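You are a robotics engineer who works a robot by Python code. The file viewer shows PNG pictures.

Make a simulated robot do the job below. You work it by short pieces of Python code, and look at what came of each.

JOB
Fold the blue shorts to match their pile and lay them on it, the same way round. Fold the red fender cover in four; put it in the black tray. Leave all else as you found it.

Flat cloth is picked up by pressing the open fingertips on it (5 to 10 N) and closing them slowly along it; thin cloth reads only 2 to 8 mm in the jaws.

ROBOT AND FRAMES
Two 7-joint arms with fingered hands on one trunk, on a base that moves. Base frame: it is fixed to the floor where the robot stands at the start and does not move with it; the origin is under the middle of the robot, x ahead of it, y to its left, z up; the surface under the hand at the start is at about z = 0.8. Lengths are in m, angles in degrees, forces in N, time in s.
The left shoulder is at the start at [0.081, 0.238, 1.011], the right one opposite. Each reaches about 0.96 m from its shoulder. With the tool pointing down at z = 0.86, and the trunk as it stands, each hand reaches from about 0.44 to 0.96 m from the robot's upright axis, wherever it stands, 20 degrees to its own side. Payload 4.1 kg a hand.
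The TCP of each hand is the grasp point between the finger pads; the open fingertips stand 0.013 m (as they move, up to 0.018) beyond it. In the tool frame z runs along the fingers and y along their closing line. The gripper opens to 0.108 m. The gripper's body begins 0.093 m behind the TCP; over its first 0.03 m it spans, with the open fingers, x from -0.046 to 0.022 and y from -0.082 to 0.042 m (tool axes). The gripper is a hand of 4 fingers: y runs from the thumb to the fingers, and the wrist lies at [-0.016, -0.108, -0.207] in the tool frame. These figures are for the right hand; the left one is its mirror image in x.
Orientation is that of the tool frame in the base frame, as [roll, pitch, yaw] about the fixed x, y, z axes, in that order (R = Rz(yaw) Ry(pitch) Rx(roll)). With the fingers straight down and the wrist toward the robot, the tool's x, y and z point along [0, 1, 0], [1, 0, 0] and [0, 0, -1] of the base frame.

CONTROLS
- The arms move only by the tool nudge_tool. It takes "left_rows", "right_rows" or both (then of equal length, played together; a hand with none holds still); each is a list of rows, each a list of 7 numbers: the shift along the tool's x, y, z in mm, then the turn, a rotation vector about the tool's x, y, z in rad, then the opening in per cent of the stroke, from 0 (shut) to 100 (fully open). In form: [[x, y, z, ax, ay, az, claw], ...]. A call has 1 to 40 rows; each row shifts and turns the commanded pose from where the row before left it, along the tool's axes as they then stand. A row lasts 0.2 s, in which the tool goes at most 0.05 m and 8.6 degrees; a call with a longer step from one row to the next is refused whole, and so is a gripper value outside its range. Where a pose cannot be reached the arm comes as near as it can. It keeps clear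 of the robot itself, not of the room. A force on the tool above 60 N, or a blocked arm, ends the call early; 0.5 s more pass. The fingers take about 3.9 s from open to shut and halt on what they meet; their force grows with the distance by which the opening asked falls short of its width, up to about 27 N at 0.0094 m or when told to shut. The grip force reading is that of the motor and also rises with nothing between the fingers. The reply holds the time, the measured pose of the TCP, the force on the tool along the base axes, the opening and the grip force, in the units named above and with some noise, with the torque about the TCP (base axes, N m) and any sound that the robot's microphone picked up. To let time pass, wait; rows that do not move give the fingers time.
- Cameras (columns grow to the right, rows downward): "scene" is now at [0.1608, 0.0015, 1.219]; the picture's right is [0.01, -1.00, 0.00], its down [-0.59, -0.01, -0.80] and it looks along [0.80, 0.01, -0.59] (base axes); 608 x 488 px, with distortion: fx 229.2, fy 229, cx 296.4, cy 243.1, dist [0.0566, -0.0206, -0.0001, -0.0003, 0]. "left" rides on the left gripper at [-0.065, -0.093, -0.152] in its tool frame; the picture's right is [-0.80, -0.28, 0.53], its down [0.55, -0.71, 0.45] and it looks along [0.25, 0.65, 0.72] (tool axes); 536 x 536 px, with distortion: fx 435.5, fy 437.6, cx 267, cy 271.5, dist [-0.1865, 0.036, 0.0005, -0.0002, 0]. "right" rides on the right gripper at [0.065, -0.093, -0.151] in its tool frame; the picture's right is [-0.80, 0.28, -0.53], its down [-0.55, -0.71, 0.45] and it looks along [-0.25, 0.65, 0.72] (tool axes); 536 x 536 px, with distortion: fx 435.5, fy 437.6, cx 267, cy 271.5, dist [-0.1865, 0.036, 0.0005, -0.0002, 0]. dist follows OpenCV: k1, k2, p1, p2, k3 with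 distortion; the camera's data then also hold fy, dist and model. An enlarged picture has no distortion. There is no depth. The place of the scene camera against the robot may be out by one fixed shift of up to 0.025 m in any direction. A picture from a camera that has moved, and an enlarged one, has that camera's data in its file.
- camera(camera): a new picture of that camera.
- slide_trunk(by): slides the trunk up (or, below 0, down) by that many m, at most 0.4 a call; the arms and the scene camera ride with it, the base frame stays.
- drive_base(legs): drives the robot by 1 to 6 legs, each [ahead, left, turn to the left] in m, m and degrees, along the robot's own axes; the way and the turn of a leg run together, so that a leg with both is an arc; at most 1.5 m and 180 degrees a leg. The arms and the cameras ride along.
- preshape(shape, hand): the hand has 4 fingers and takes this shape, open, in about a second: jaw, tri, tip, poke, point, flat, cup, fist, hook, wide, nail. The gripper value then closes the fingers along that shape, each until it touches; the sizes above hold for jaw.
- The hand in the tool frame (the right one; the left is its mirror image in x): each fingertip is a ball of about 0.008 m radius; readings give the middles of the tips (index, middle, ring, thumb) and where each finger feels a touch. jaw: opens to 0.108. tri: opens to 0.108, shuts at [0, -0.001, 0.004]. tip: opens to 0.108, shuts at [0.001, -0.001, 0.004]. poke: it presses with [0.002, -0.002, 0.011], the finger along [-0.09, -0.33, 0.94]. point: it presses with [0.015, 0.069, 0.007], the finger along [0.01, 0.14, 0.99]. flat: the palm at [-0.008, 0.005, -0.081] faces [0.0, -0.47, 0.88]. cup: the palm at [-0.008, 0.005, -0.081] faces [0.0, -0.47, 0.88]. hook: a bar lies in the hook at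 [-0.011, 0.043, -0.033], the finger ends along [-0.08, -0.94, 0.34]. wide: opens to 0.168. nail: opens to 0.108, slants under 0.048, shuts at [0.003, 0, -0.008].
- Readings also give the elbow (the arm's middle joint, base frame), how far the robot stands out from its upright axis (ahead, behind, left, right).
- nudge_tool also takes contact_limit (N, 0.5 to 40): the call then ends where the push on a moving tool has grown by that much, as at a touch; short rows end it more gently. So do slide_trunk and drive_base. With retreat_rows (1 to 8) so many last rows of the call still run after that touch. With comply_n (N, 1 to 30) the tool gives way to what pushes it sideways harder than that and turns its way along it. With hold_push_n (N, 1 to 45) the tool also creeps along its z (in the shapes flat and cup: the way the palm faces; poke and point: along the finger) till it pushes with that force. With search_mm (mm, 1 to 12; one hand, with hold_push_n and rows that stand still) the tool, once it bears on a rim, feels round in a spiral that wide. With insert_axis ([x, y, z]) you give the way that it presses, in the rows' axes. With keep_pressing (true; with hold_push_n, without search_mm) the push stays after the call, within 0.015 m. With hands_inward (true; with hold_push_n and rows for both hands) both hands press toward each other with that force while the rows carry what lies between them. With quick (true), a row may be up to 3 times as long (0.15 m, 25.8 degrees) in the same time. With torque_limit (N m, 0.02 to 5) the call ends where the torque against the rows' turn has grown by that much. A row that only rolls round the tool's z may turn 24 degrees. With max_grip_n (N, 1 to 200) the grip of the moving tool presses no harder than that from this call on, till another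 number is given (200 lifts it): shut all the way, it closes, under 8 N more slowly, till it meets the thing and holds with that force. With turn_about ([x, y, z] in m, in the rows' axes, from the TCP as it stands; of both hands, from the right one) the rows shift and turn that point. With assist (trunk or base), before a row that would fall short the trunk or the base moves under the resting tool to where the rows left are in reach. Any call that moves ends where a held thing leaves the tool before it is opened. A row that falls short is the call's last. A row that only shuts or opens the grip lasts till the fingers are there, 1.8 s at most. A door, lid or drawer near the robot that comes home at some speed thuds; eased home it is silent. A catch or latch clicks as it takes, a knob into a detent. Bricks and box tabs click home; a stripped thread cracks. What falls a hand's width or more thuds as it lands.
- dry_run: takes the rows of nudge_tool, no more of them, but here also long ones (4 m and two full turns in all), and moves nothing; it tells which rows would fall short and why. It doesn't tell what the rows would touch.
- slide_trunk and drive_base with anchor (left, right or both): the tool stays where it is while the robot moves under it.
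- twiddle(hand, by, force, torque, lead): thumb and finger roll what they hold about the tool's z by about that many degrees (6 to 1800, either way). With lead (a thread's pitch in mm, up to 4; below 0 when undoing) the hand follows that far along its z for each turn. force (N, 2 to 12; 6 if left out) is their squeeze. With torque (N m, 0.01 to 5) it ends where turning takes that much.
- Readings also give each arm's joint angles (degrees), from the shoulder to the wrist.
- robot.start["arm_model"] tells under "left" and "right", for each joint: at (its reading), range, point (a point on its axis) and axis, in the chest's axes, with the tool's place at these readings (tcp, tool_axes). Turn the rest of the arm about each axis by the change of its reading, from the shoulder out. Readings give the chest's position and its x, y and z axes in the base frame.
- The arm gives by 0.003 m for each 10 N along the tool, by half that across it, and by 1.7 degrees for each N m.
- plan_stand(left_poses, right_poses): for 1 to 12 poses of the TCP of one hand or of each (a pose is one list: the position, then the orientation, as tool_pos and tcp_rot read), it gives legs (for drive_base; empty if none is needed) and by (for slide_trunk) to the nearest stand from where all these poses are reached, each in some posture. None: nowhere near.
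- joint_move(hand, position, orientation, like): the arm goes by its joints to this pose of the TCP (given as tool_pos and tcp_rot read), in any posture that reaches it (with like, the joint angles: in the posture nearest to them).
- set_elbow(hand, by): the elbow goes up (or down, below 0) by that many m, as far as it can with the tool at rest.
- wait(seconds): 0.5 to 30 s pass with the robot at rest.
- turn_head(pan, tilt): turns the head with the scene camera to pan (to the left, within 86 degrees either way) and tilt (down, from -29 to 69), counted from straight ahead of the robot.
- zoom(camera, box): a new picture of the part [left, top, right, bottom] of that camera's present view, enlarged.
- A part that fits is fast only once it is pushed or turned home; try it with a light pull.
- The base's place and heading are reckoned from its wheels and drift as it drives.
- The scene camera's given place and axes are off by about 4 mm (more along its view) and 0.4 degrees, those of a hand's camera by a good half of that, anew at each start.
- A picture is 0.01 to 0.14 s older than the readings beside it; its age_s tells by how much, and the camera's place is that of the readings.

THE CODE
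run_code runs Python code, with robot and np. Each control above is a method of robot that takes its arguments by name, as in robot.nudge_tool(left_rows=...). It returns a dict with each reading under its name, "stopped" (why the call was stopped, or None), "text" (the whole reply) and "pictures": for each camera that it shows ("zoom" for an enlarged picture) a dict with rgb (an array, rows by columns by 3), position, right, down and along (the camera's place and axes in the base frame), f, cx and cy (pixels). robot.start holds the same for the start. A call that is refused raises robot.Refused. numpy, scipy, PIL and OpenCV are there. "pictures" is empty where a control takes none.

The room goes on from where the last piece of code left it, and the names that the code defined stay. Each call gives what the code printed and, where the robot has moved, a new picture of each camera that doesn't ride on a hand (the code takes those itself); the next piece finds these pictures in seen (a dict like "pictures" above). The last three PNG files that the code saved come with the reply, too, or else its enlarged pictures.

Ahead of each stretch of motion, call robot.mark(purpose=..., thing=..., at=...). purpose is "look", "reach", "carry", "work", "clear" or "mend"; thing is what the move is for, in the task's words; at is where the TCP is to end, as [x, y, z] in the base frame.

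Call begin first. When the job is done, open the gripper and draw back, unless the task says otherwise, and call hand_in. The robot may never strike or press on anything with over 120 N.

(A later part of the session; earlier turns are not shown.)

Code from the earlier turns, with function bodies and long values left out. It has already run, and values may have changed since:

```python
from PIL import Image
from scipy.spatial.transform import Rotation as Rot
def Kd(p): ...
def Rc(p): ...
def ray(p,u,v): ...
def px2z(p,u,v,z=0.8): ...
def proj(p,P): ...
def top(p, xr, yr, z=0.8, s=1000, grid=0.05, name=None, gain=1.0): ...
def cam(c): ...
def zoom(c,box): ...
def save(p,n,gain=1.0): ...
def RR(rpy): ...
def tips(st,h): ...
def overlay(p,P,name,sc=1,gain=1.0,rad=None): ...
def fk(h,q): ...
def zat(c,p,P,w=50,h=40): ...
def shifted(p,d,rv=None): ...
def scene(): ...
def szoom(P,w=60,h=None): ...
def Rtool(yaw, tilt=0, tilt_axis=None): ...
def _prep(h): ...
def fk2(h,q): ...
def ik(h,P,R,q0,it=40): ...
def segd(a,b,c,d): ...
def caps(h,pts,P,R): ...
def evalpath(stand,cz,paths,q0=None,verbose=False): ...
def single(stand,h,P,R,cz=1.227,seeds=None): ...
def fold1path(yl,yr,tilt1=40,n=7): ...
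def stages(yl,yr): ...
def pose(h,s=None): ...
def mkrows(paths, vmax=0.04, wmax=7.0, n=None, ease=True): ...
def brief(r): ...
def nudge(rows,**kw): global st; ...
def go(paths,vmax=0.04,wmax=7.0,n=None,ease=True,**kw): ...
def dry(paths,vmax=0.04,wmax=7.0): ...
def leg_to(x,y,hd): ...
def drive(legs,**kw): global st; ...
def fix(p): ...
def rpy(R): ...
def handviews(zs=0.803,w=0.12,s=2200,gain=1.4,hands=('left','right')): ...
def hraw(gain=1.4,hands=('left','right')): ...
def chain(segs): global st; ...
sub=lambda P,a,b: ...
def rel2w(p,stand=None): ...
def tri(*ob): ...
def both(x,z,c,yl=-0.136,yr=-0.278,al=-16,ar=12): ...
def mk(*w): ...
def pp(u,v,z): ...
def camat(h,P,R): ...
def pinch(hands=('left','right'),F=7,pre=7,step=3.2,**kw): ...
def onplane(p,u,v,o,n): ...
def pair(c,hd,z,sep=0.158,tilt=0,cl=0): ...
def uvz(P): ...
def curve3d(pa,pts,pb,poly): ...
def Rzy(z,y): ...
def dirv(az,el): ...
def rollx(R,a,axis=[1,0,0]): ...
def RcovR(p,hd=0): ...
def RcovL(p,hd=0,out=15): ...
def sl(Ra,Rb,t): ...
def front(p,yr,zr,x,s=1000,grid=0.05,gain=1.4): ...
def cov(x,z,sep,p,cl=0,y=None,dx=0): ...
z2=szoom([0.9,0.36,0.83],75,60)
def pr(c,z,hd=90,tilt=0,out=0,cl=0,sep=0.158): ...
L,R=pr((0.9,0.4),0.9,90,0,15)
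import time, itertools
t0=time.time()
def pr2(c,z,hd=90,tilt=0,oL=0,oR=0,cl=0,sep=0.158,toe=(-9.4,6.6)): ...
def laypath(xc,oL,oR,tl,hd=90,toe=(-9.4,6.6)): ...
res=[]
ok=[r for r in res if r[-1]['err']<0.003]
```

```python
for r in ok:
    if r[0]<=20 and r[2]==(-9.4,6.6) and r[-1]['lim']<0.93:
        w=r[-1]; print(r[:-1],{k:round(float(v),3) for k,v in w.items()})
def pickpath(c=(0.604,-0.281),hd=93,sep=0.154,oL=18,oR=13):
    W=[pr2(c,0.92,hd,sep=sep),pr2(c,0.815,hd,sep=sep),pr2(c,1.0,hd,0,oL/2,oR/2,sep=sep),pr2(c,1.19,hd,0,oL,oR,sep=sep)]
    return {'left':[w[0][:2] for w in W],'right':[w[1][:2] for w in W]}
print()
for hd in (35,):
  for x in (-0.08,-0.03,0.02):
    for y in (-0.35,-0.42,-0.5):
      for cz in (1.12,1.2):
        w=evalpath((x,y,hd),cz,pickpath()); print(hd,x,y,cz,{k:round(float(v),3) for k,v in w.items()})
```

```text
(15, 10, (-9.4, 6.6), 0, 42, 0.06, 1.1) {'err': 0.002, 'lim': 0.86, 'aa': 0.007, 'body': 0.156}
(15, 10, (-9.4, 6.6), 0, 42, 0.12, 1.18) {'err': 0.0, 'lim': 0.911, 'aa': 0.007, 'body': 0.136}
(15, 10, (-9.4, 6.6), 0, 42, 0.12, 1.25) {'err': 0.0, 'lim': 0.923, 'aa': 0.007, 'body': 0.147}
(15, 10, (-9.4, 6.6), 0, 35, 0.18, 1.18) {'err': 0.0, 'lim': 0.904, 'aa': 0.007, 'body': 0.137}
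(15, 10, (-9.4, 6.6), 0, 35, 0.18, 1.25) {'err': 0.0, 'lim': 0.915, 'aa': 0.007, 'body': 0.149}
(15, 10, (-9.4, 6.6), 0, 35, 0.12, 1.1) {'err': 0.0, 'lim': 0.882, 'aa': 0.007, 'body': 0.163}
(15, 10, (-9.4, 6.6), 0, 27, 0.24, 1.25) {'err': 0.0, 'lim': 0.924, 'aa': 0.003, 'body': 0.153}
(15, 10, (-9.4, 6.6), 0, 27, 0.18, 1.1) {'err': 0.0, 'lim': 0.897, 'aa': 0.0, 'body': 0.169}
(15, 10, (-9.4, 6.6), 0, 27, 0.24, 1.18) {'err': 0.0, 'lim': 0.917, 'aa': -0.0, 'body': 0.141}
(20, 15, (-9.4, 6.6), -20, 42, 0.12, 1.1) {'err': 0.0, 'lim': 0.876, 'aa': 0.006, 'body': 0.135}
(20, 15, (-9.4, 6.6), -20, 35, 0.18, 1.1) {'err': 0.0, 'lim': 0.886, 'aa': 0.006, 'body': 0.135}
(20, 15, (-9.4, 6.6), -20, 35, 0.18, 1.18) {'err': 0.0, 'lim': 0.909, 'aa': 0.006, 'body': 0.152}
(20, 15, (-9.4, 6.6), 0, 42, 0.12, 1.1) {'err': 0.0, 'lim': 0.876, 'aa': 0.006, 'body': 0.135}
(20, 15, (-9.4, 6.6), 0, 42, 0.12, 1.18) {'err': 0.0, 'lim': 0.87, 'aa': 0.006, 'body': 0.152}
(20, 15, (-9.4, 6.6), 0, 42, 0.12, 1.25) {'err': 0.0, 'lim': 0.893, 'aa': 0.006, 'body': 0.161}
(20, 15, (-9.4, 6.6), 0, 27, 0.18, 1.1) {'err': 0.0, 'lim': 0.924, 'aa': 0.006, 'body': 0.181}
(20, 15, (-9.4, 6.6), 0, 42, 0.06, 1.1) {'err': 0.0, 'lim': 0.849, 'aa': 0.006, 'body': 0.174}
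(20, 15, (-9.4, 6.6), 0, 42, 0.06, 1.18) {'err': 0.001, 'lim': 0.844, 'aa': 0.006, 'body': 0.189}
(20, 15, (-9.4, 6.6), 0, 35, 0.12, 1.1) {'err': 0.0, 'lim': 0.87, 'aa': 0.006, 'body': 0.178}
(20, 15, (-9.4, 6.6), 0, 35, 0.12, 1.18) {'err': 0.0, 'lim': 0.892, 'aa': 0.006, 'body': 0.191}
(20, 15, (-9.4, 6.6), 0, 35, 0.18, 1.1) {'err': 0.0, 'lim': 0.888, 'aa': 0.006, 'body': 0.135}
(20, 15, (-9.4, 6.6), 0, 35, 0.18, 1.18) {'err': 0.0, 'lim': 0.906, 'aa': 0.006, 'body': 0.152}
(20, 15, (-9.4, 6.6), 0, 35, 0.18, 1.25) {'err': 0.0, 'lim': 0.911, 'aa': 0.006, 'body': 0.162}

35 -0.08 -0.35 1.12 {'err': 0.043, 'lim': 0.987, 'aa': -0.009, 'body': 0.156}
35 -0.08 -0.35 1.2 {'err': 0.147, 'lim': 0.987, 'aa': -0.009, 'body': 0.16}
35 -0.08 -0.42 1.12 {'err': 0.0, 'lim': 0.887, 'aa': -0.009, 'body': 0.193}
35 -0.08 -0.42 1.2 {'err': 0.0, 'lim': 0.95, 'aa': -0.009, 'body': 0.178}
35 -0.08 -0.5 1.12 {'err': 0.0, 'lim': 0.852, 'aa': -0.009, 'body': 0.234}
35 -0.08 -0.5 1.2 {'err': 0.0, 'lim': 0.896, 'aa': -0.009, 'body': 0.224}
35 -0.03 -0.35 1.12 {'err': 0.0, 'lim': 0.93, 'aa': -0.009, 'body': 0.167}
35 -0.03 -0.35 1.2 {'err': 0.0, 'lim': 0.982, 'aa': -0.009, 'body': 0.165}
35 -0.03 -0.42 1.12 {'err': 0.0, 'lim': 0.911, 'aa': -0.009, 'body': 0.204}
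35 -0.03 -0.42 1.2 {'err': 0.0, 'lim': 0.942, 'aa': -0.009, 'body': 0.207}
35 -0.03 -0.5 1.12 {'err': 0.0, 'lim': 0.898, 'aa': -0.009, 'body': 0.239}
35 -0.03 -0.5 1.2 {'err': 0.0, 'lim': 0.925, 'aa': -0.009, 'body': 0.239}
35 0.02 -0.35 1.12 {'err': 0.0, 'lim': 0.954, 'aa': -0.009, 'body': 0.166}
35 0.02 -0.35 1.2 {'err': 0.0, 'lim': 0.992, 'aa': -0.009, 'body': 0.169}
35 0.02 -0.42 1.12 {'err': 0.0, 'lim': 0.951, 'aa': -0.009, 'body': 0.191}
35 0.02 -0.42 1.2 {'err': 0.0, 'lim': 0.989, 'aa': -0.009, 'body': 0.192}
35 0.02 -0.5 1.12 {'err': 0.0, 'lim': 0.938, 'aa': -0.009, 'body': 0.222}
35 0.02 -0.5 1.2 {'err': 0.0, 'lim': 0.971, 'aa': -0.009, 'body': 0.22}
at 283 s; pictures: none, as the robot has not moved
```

```python
w=evalpath((-0.06,-0.46,35),1.15,pickpath(),verbose=True); print(w)
w=evalpath((0.16,0.15,35),1.15,laypath(0.89,18,13,-10),q0=evalpath.q,verbose=True); print(w)
robot.mark(purpose='reach',thing='red fender cover',at=[0.681,-0.277,0.83])
drive([leg_to(-0.06,-0.46,35)])
st=robot.slide_trunk(by=-0.08); brief(st)
p=scene(); 
z=szoom([0.6,-0.275,0.8],130,100)
top(z,(0.42,0.82),(-0.68,0.14),z=0.81,s=1500,grid=0.05,name='a.png',gain=1.4)
```

```text
0 left [107.  -1. -95.  77.  85. -97. 146.] e0.000 elbow [ 0.26 -0.17  1.23] body 0.23
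0 right [ 65.  62. -58.  87. 104. -60. -32.] e0.000 elbow [ 0.52 -0.67  1.13] body 0.42
  aa -0.009
1 left [  99.   -7. -103.   71.   80.  -91.  148.] e0.000 elbow [ 0.26 -0.18  1.16] body 0.22
1 right [ 57.  56. -58.  82.  99. -54. -37.] e0.000 elbow [ 0.52 -0.66  1.08] body 0.41
  aa -0.009
2 left [119.   5. -97.  87.  90. -91. 153.] e0.000 elbow [ 0.24 -0.16  1.31] body 0.23
2 right [ 70.  65. -55.  93. 100. -63. -26.] e0.000 elbow [ 0.52 -0.68  1.17] body 0.42
  aa -0.003
3 left [135.  14. -94.  86.  98. -92. 148.] e0.000 elbow [ 0.17 -0.18  1.43] body 0.22
3 right [ 88.  67. -53.  88. 104. -77. -25.] e0.000 elbow [ 0.52 -0.66  1.26] body 0.41
  aa 0.002
{'err': np.float64(1.1967546344190428e-14), 'lim': np.float64(0.8912327372188817), 'aa': np.float64(-0.008756303712964437), 'body': np.float64(0.22259838344942004)}
0 left [135.  -7. -92.  57.  97. -93. 138.] e0.000 elbow [0.44 0.32 1.35] body 0.15
0 right [ 82.  76. -52.  82. 109. -77. -38.] e0.000 elbow [ 0.72 -0.11  1.25] body 0.42
  aa 0.006
1 left [ 117.    5. -101.   81.   83.  -79.  153.] e0.000 elbow [0.46 0.45 1.3 ] body 0.23
1 right [ 76.  60. -62.  80.  95. -65. -31.] e0.000 elbow [ 0.75 -0.02  1.18] body 0.41
  aa 0.006
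2 left [  91.   15. -103.   79.   60.  -70.  149.] e0.000 elbow [0.44 0.58 1.16] body 0.30
2 right [ 77.  24. -66.  34.  89. -58. -46.] e0.000 elbow [0.7  0.19 1.1 ] body 0.34
  aa 0.006
{'err': np.float64(1.8759670674538265e-09), 'lim': np.float64(0.8879486665725093), 'aa': np.float64(0.006476892987819949), 'body': np.float64(0.15262943572106832)}
t 285.8 stopped None base [-0.0601, -0.4582, 35.0] chest z 1.2296
  left [0.4037, 0.1386, 0.9982] [-179.7, 0.2, 104.4] F [0.7, -0.6, 0.0] w 0.0774 g 0.0 q [57.0, 56.1, -52.5, 104.1, 56.5, -65.6, 38.5] elb [-0.045, 0.155, 1.156]
  right [0.6863, -0.2736, 0.9995] [-179.6, 0.0, 149.2] F [0.0, -0.8, 0.5] w 0.0774 g 0.0 q [63.8, 66.6, -65.1, 103.8, 66.7, -52.6, 32.8] elb [0.52, -0.695, 1.219]
t 287.4 stopped None base [-0.0601, -0.4583, 35.0] chest z 1.1511
  left [0.4033, 0.1386, 0.9191] [-179.7, 0.2, 104.4] F [0.2, 0.5, 0.3] w 0.0774 g 0.1 q [56.9, 56.1, -52.5, 104.1, 56.4, -65.6, 38.5] elb [-0.045, 0.155, 1.077]
  right [0.6862, -0.2741, 0.9207] [-179.6, 0.1, 149.2] F [-0.9, -1.2, 0.3] w 0.0774 g 0.1 q [63.8, 66.6, -65.1, 103.7, 66.7, -52.5, 32.8] elb [0.52, -0.696, 1.14]
at 287 s; pictures: scene, a.png
```

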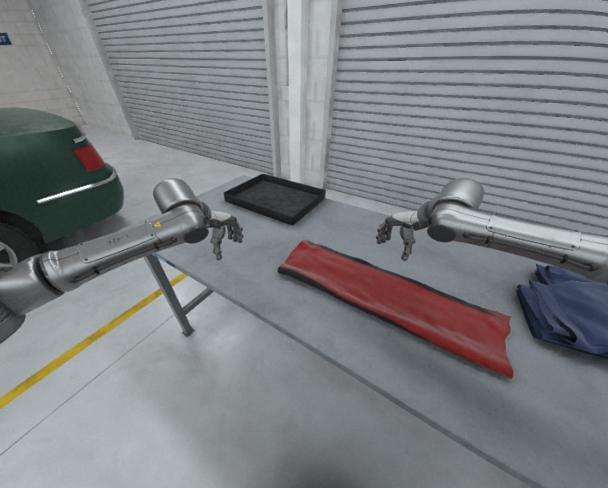

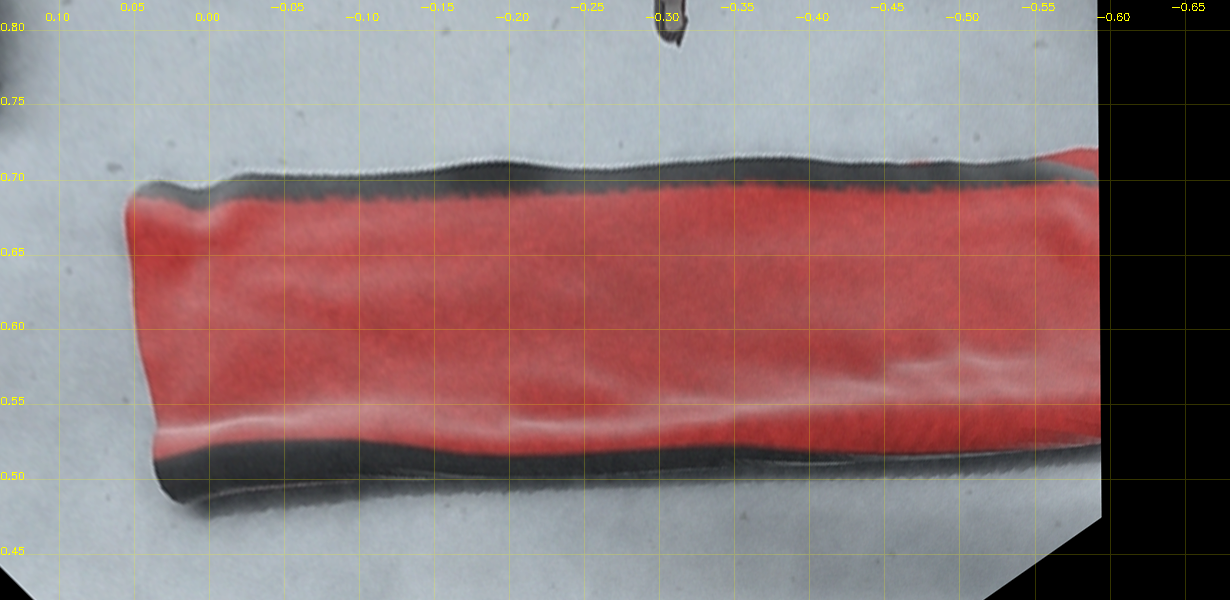

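```python
zt=szoom([0.9,0.36,0.83],62,50)
top(zt,(0.68,1.12),(0.08,0.66),z=0.86,s=1600,grid=0.05,name='a.png',gain=2.0)
z=szoom([0.6,-0.4,0.8],160,128)
top(z,(0.42,0.82),(-0.68,0.14),z=0.812,s=1500,grid=0.05,name='b.png',gain=1.4)
hraw()
```

```text
at 287 s; pictures: a.png, b.png, h.png
```

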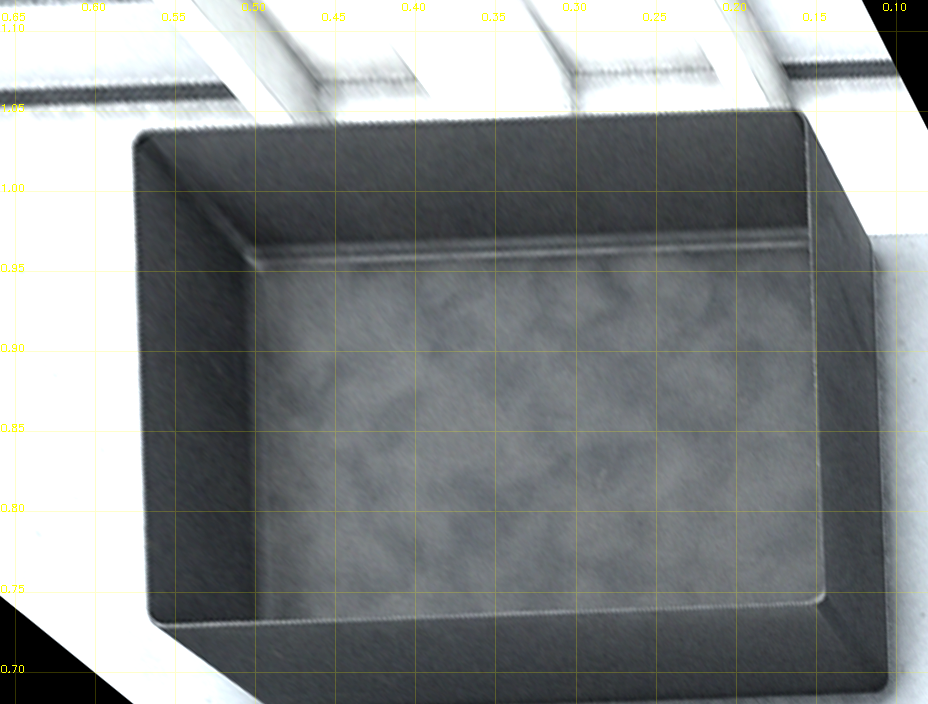

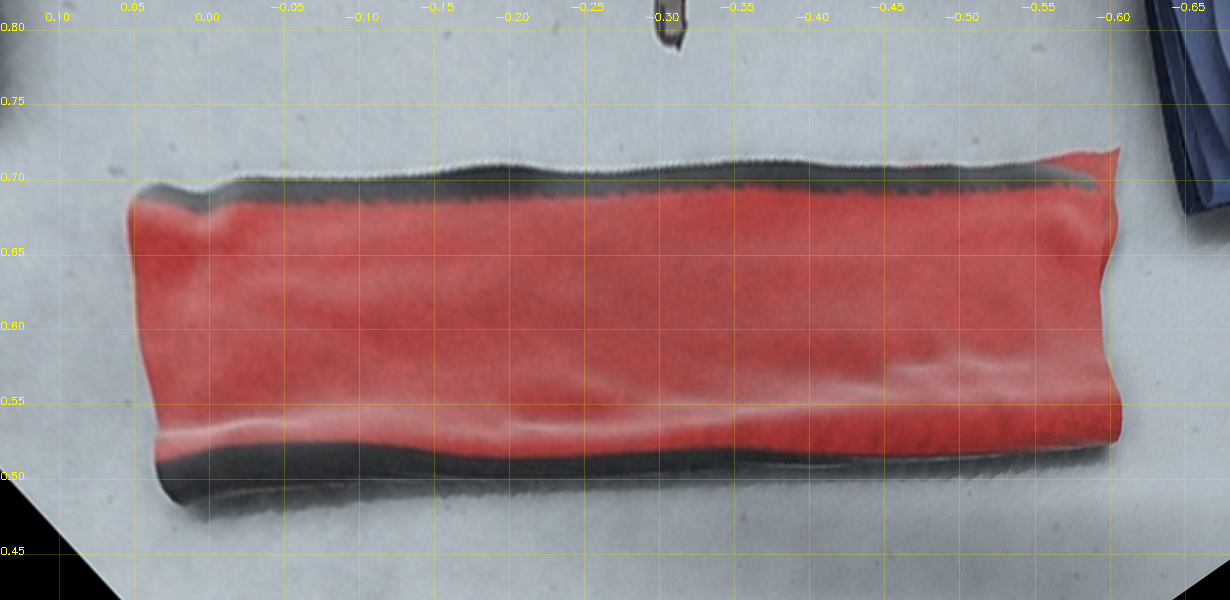

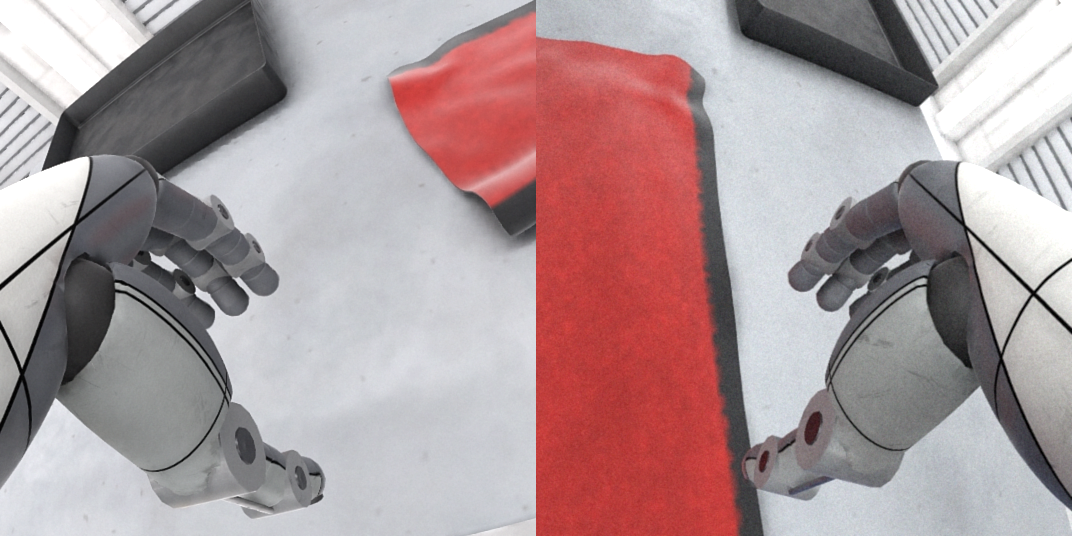

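```python
cP=(0.599,-0.282); SEP=0.152
L1,R1=pr2(cP,0.842,93,cl=64,sep=SEP)
Lm=(np.array([0.50,-0.20,0.91]),Rtool(72),66); Rm=(np.array([0.683,-0.278,0.90]),Rtool(94),66)
P={'left':[Lm,L1],'right':[Rm,R1]}
rows=mkrows(P); d=robot.dry_run(**rows); print(d['text'][:900])
if 'every row is in reach' in d['text']:
    robot.mark(purpose='reach',thing='red fender cover',at=R1[0].tolist())
    nudge(rows); handviews(0.81)
```

```text
every row is in reach
left fingertips at the last pose, as now bent (base frame): [[0.538, -0.242, 0.837], [0.519, -0.24, 0.837], [0.502, -0.237, 0.841], [0.514, -0.331, 0.838]]
right fingertips at the last pose, as now bent (base frame): [[0.658, -0.234, 0.836], [0.677, -0.231, 0.837], [0.695, -0.227, 0.84], [0.687, -0.322, 0.838]]
t 291.6 stopped None base [-0.0601, -0.4583, 35.0] chest z 1.1489
  left [0.5232, -0.286, 0.8406] [-179.8, -0.1, 173.4] F [0.1, 0.9, 0.6] w 0.0717 g 0.0 q [92.3, -4.2, -91.4, 75.2, 70.2, -102.2, 146.7] elb [0.261, -0.152, 1.133]
  right [0.6749, -0.2779, 0.8411] [179.8, -0.3, -170.5] F [-0.7, 0.4, 1.4] w 0.0691 g 0.2 q [60.0, 60.1, -60.6, 87.4, 101.5, -53.5, -33.9] elb [0.522, -0.668, 1.1]
  extra: ["left joints allow a turn about the tool's z of: [120.0, -10.0]", "right joints allow a turn about the tool's z of: [10.0, -70.0]"]
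at 292 s; pictures: scene, h.png, ht.png
```

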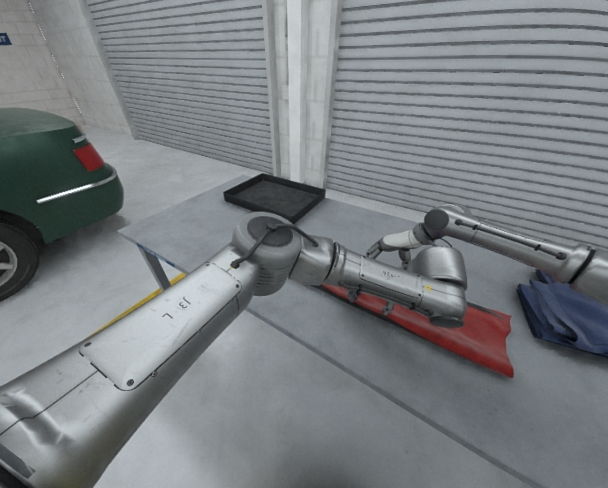

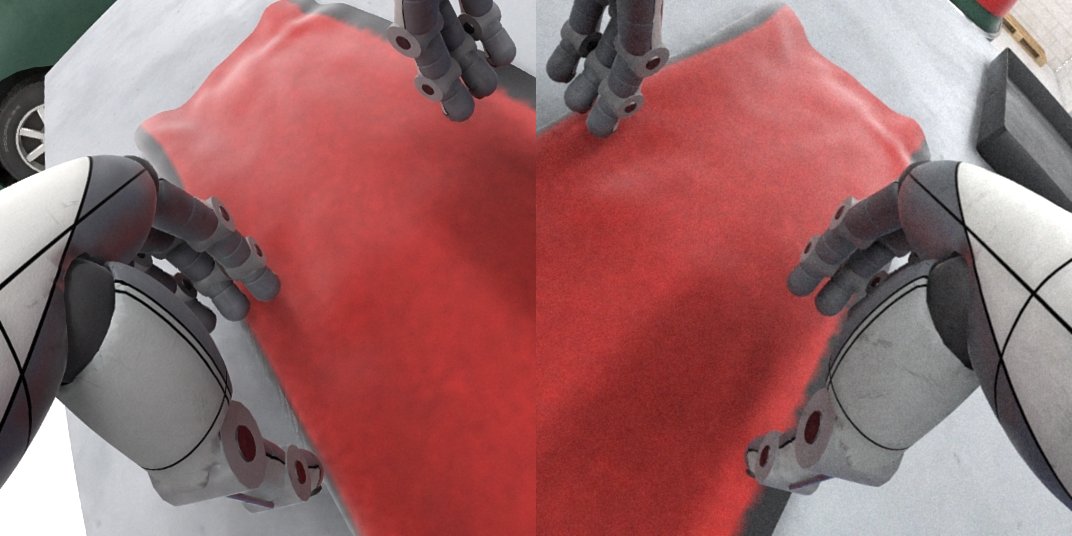

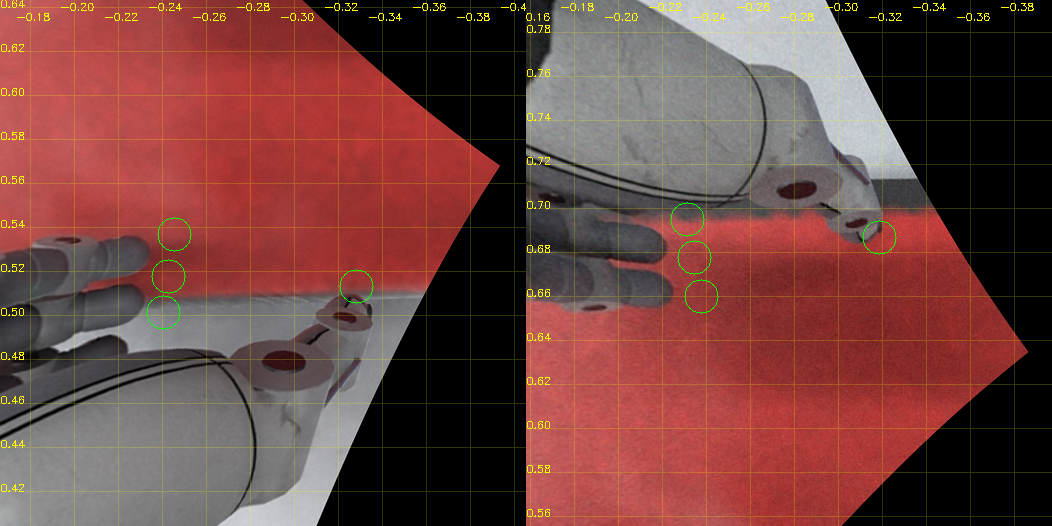

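```python
cP=(0.606,-0.282); SEP=0.138; TOE=(-8.5,6.6)
L1,R1=pr2(cP,0.826,93,0,6.5,0,cl=64,sep=SEP,toe=TOE)
P={'left':[L1],'right':[R1]}
rows=mkrows(P,n=3); d=robot.dry_run(**rows); print(d['text'][:900])
if 'every row is in reach' in d['text']:
    nudge(rows)
    robot.mark(purpose='work',thing='red fender cover',at=[0.675,-0.278,0.815])
    pinch(F=7,pre=6)
    handviews(0.81)
```

```text
every row is in reach
left fingertips at the last pose, as now bent (base frame): [[0.551, -0.244, 0.825], [0.532, -0.243, 0.822], [0.515, -0.24, 0.825], [0.529, -0.328, 0.822]]
right fingertips at the last pose, as now bent (base frame): [[0.66, -0.238, 0.822], [0.678, -0.235, 0.822], [0.695, -0.231, 0.825], [0.687, -0.32, 0.823]]
t 292.7 stopped None base [-0.0601, -0.4583, 35.0] chest z 1.1524
  left [0.5373, -0.2853, 0.8264] [178.8, 6.4, 174.6] F [-0.6, 1.0, 1.2] w 0.072 g 6.6 q [91.4, -4.9, -94.9, 75.3, 65.8, -98.5, 152.7] elb [0.26, -0.154, 1.127]
  right [0.6752, -0.2782, 0.8264] [-180.0, 0.3, -170.5] F [-0.2, -0.2, 1.3] w 0.0691 g 0.0 q [58.7, 59.2, -61.1, 86.9, 100.0, -52.0, -34.4] elb [0.521, -0.667, 1.094]
  extra: ["left joints allow a turn about the tool's z of: [200.0, -20.0]", "right joints allow a turn about the tool's z of: [10.0, -70.0]"]
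t 305.8 stopped None base [-0.0601, -0.4583, 35.0] chest z 1.1524
  left [0.5391, -0.2857, 0.8138] [178.6, 6.6, 174.5] F [0.8, 0.1, 7.2] w 0.009 g 26.9 q [90.0, -5.9, -95.8, 73.4, 64.7, -97.6, 152.3] elb [0.259, -0.159, 1.117]
  right [0.6751, -0.2782, 0.8142] [179.9, 0.4, -170.5] F [-0.2, -0.7, 8.3] w 0.008 g 27.1 q [57.6, 58.3, -60.9, 85.9, 99.5, -51.5, -35.3] elb [0.52, -0.665, 1.086]
  extra: ['left_mean force: [-0.22, 1.03, 5.7]', 'right_mean force: [-0.96, -0.02, 6.15]', "left joints allow a turn about the tool's z of: [200.0, -10.0]", "right joints allow a turn about the tool's z of: [10.0, -60.0]"]
left [[-0.0088, 0.0125, 0.0039], [0.0099, 0.0118, 0.0028], [0.027, 0.0079, 0.0008], [-0.0026, -0.0048, 0.0009]]
right [[0.0091, 0.011, 0.0035], [-0.0088, 0.0122, 0.0039], [-0.0271, 0.0086, 0.0017], [0.002, -0.0031, -0.0005]]
at 306 s; pictures: scene, h.png, ht.png
```

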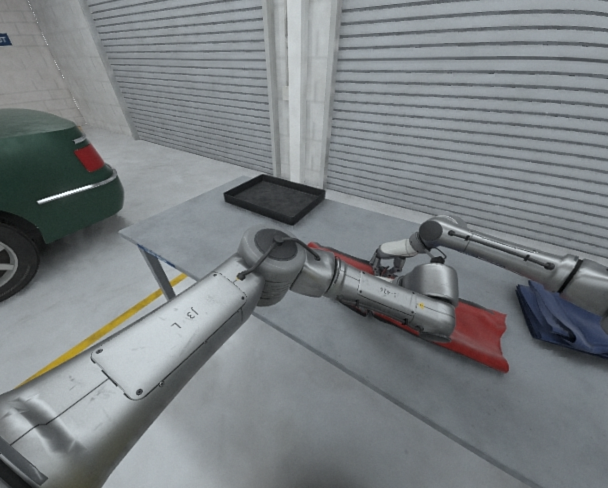

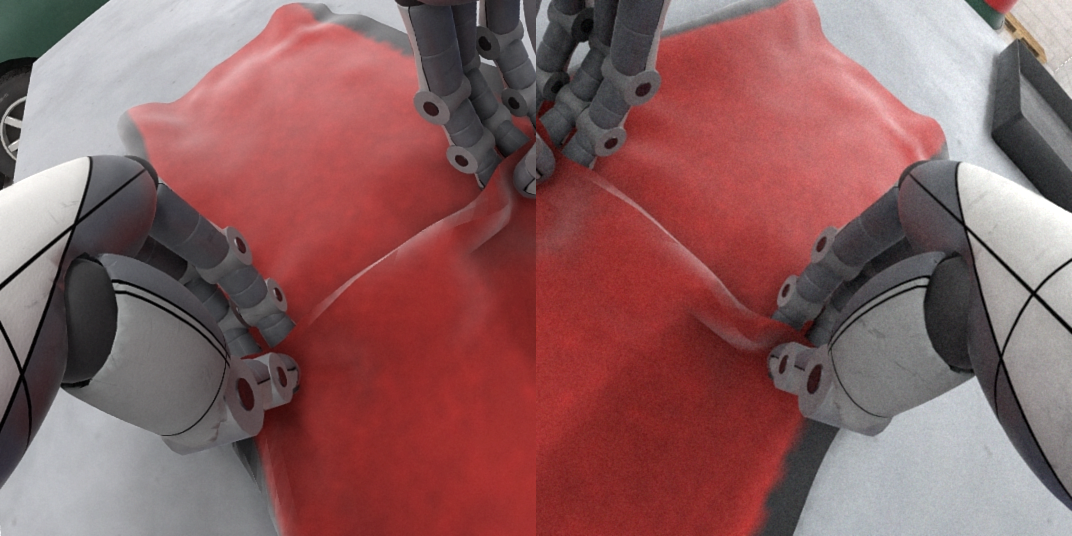

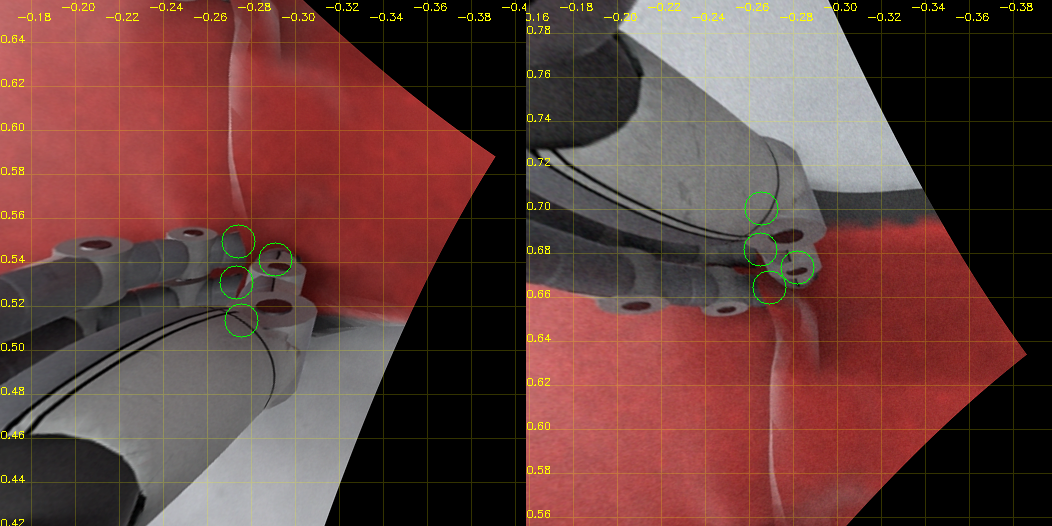

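```python
cP=(0.607,-0.282); SEP=0.138
def PP(c,z,oL,oR,tl=0,hd=93,cl=0): return pr2(c,z,hd,tl,oL,oR,cl=cl,sep=SEP,toe=TOE)
L1,R1=PP(cP,0.95,9,2.5)
P={'left':[L1],'right':[R1]}
rows=mkrows(P,vmax=0.018); d=robot.dry_run(**rows); print(d['text'][:300])
if 'every row is in reach' in d['text']:
    robot.mark(purpose='work',thing='red fender cover',at=[0.675,-0.278,1.19])
    nudge(rows)
    hraw()
    z=szoom([0.6,-0.28,0.87],110,88); save(z,'a.png',1.4)
```

```text
every row is in reach
left fingertips at the last pose, as now bent (base frame): [[0.549, -0.273, 0.945], [0.529, -0.272, 0.943], [0.513, -0.274, 0.942], [0.54, -0.29, 0.947]]
right fingertips at the last pose, as now bent (base frame): [[0.666, -0.268, 0.942], [0.683, -0.264, 0.943], [0.701, -0.26
t 308.6 stopped None base [-0.0601, -0.4583, 35.0] chest z 1.1511
  left [0.539, -0.2842, 0.9471] [178.9, 8.7, 174.6] F [-0.8, 1.1, -0.4] w 0.0045 g 27.5 q [102.4, 1.7, -87.9, 83.4, 73.7, -103.0, 153.2] elb [0.258, -0.136, 1.212]
  right [0.6762, -0.2777, 0.9475] [-179.4, 2.2, -170.1] F [-0.5, -0.8, 0.1] w 0.0061 g 26.7 q [66.8, 64.6, -57.5, 92.2, 102.4, -60.3, -28.6] elb [0.525, -0.677, 1.151]
  extra: ["left joints allow a turn about the tool's z of: [180.0, -30.0]", "right joints allow a turn about the tool's z of: [10.0, -80.0]"]
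at 309 s; pictures: scene, h.png, a.png
```

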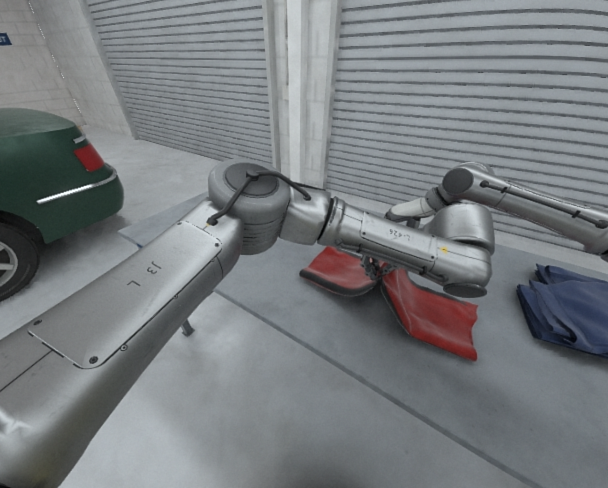

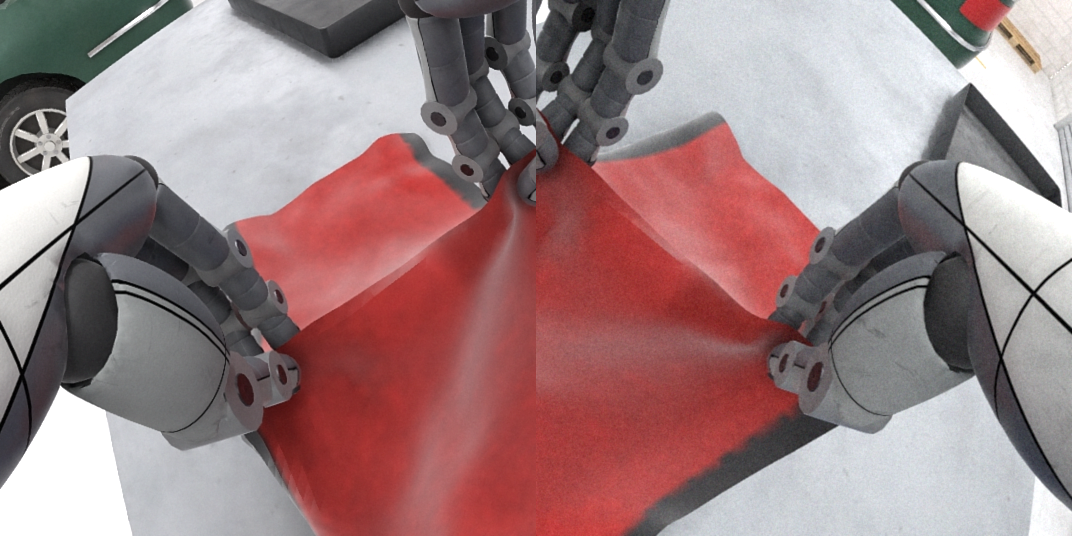

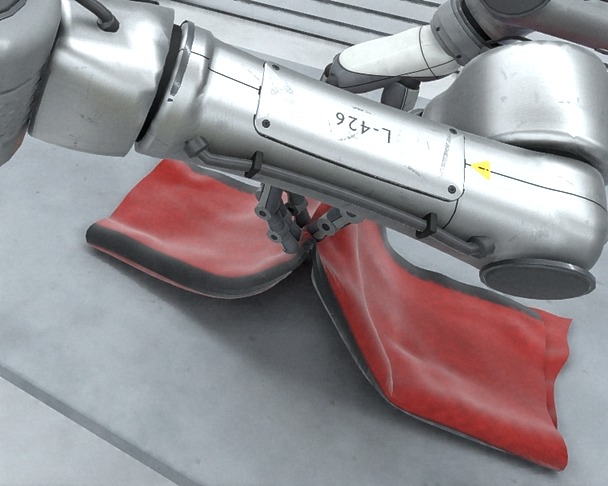

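```python
L1,R1=PP(cP,1.19,19,12.5)
P={'left':[L1],'right':[R1]}
rows=mkrows(P,vmax=0.02); d=robot.dry_run(**rows); print(d['text'][:300])
if 'every row is in reach' in d['text']:
    nudge(rows)
    hraw()
    z=szoom([0.6,-0.28,1.02],110,88); save(z,'a.png',1.4)
```

```text
every row is in reach
left fingertips at the last pose, as now bent (base frame): [[0.548, -0.275, 1.19], [0.53, -0.274, 1.184], [0.512, -0.277, 1.181], [0.539, -0.29, 1.19]]
right fingertips at the last pose, as now bent (base frame): [[0.665, -0.27, 1.183], [0.684, -0.265, 1.188], [0.7, -0.267, 1.
t 313.3 stopped None base [-0.0601, -0.4583, 35.0] chest z 1.1494
  left [0.5369, -0.2863, 1.1902] [176.9, 18.8, 173.9] F [-0.4, 0.9, 0.1] w 0.0016 g 27.2 q [129.6, 12.9, -86.5, 84.9, 91.5, -99.0, 149.3] elb [0.194, -0.159, 1.398]
  right [0.6748, -0.2793, 1.1897] [-178.6, 12.6, -170.2] F [-0.8, -0.2, -0.1] w 0.0058 g 26.7 q [87.7, 68.4, -52.8, 90.6, 104.6, -76.3, -23.2] elb [0.516, -0.666, 1.261]
  extra: ["left joints allow a turn about the tool's z of: [120.0, 0.0]", "right joints allow a turn about the tool's z of: [0.0, -60.0]"]
at 315 s; pictures: scene, h.png, a.png
```

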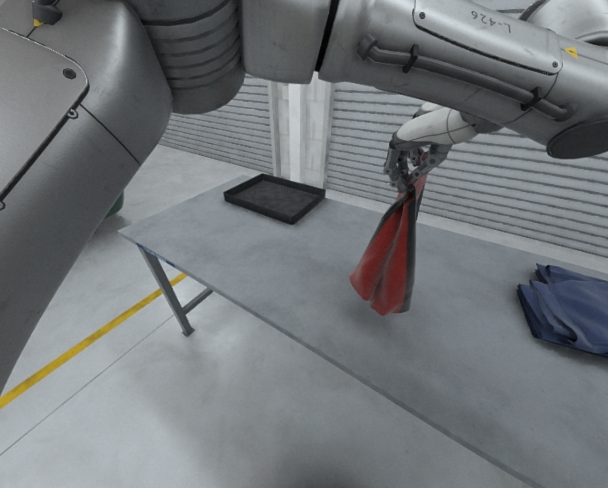

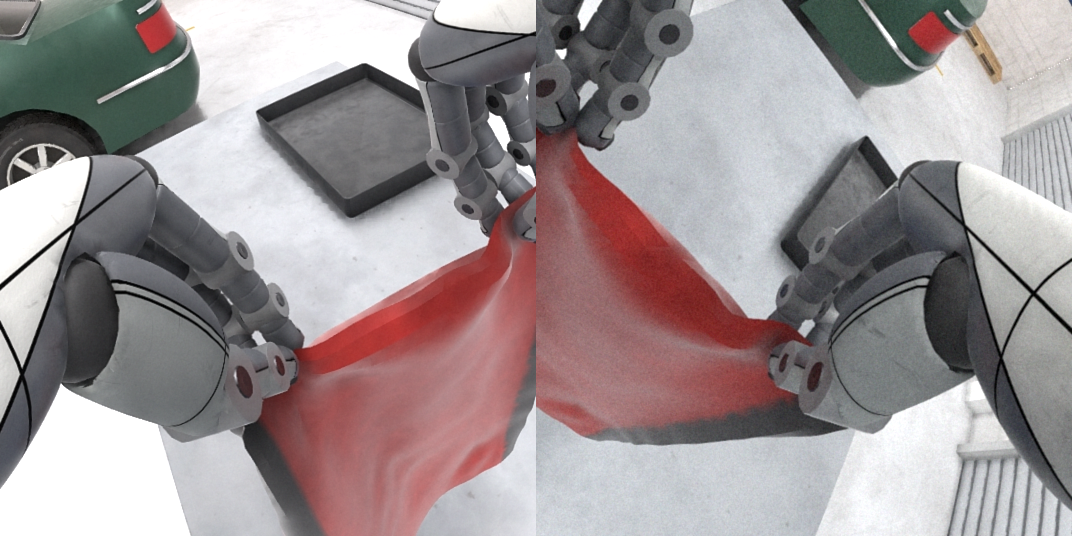

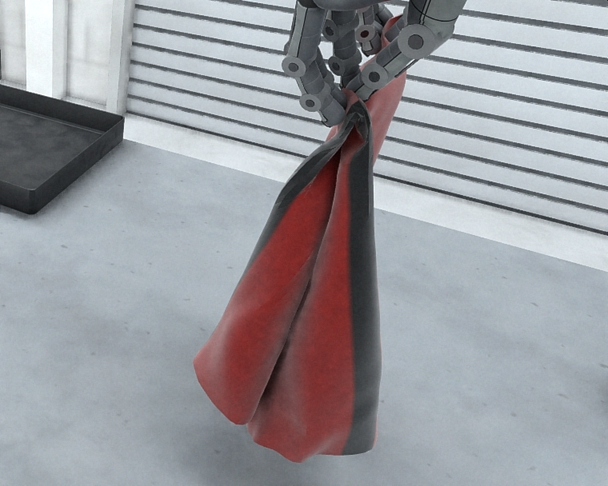

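```python
print(st['left_fingertips'],st['right_fingertips'])
print(st['text'])
z1=szoom([0.54,-0.286,1.18],28,22); 
zl=zoom('left',[220,280,380,440]); zr=zoom('right',[0,50,160,210]); zl2=zoom('left',[400,140,536,276]); zr2=zoom('right',[170,270,330,430])
def g(p,k=1.4): return np.clip(p['rgb']*k,0,255).astype(np.uint8)
save(z1,'a.png',1.5)
Image.fromarray(np.vstack([np.hstack([g(zl),g(zr)]),np.hstack([g(zl2),g(zr2)])])).save('b.png')
z=szoom([0.58,-0.28,0.96],62,50); save(z,'c.png',1.7)
```

```text
[[-0.0114, 0.009, 0.0043], [0.0106, 0.0091, 0.0044], [0.0262, 0.004, -0.0005], [-0.0025, -0.0012, 0.0001]] [[0.01, 0.0111, 0.0042], [-0.0102, 0.0119, 0.0038], [-0.027, 0.0065, 0.0009], [0.002, -0.0034, 0.001]]
t: 313.3
left_tool_pos: [0.5369, -0.2863, 1.1902]
left_tcp_rot: [176.9, 18.8, 173.9]
left_force: [-0.4, 0.9, 0.1]
left_ft_torque: [-0.29, -0.09, -0.11]
left_grip_width: 0.0016
left_gripper_force: 27.2
left_shape: jaw
left_fingertips: [[-0.0114, 0.009, 0.0043], [0.0106, 0.0091, 0.0044], [0.0262, 0.004, -0.0005], [-0.0025, -0.0012, 0.0001]]
left_joint angles: [129.6, 12.9, -86.5, 84.9, 91.5, -99.0, 149.3]
left_elbow: [0.194, -0.159, 1.398]
right_tool_pos: [0.6748, -0.2793, 1.1897]
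right_tcp_rot: [-178.6, 12.6, -170.2]
right_force: [-0.8, -0.2, -0.1]
right_ft_torque: [-0.13, 0.07, 0.04]
right_grip_width: 0.0058
right_gripper_force: 26.7
right_shape: jaw
right_fingertips: [[0.01, 0.0111, 0.0042], [-0.0102, 0.0119, 0.0038], [-0.027, 0.0065, 0.0009], [0.002, -0.0034, 0.001]]
right_joint angles: [87.7, 68.4, -52.8, 90.6, 104.6, -76.3, -23.2]
right_elbow: [0.516, -0.666, 1.261]
left joints allow a turn about the tool's z of: [120.0, 0.0]
right joints allow a turn about the tool's z of: [0.0, -60.0]
trunk travel left (down, up): [-0.656, 0.284]
robot x, y, heading: [-0.0601, -0.4583, 35.0]
stands out: [0.75, 0.29, 0.31, 0.58]
chest position: [-0.0561, -0.4564, 1.1494]
chest axes: [[0.8202, 0.5721, -0.0022], [-0.5721, 0.8202, 0.0012], [0.0025, 0.0003, 1.0]]
head pan, tilt: [-0.1, 38.0]
at 320 s; pictures: a.png, b.png, c.png
```

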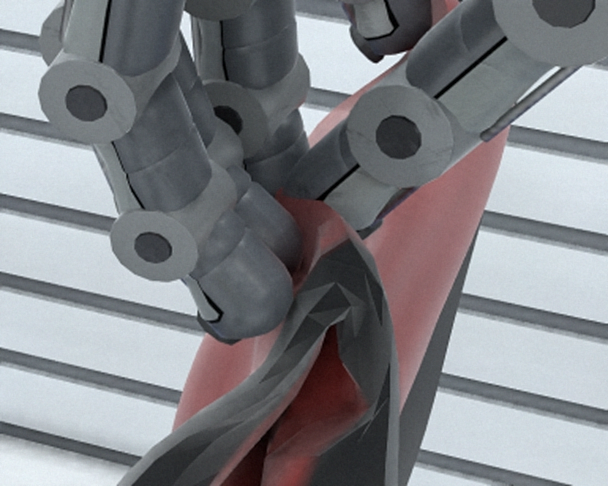

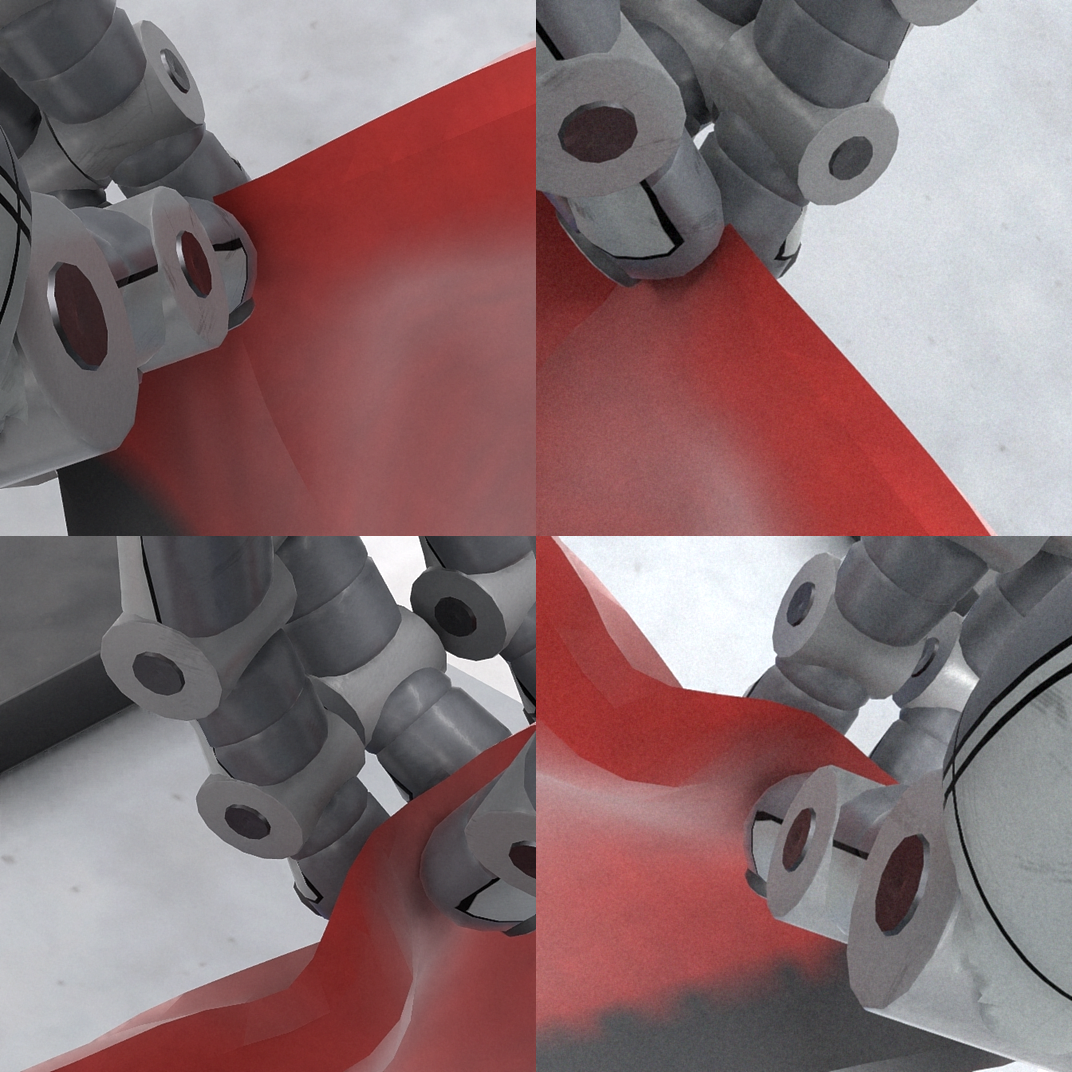

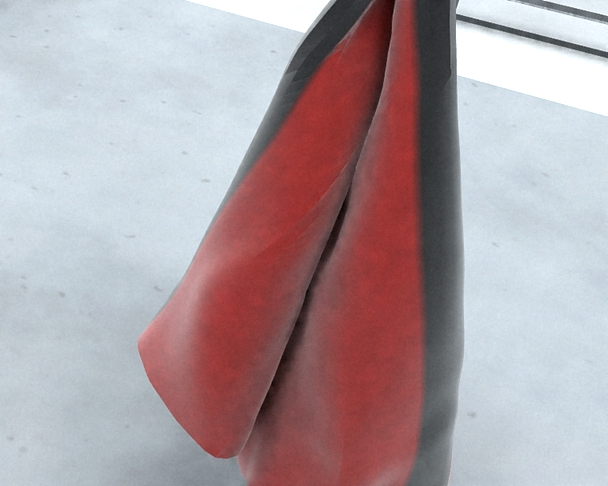

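```python
za=szoom([0.58,-0.28,1.0],95,76); save(za,'a.png',1.7)
hraw()
print({k:za[k] for k in za if k!='rgb'})
im=Image.fromarray(np.clip(za['rgb']*1.7,0,255).astype(np.uint8)).resize((1216,976),Image.BICUBIC); im.save('a.png')
```

```text
{'position': array([ 0.06922523, -0.35264491,  1.36903014]), 'right': array([ 0.57457465, -0.81842006, -0.00587791]), 'down': array([-0.505963  , -0.3495797 , -0.78855529]), 'along': array([ 0.6432146 ,  0.45612336, -0.61495629]), 'f': 737.4, 'cx': 13.9, 'cy': 237.1, 'age_s': 0.054}
at 320 s; pictures: h.png, a.png
```

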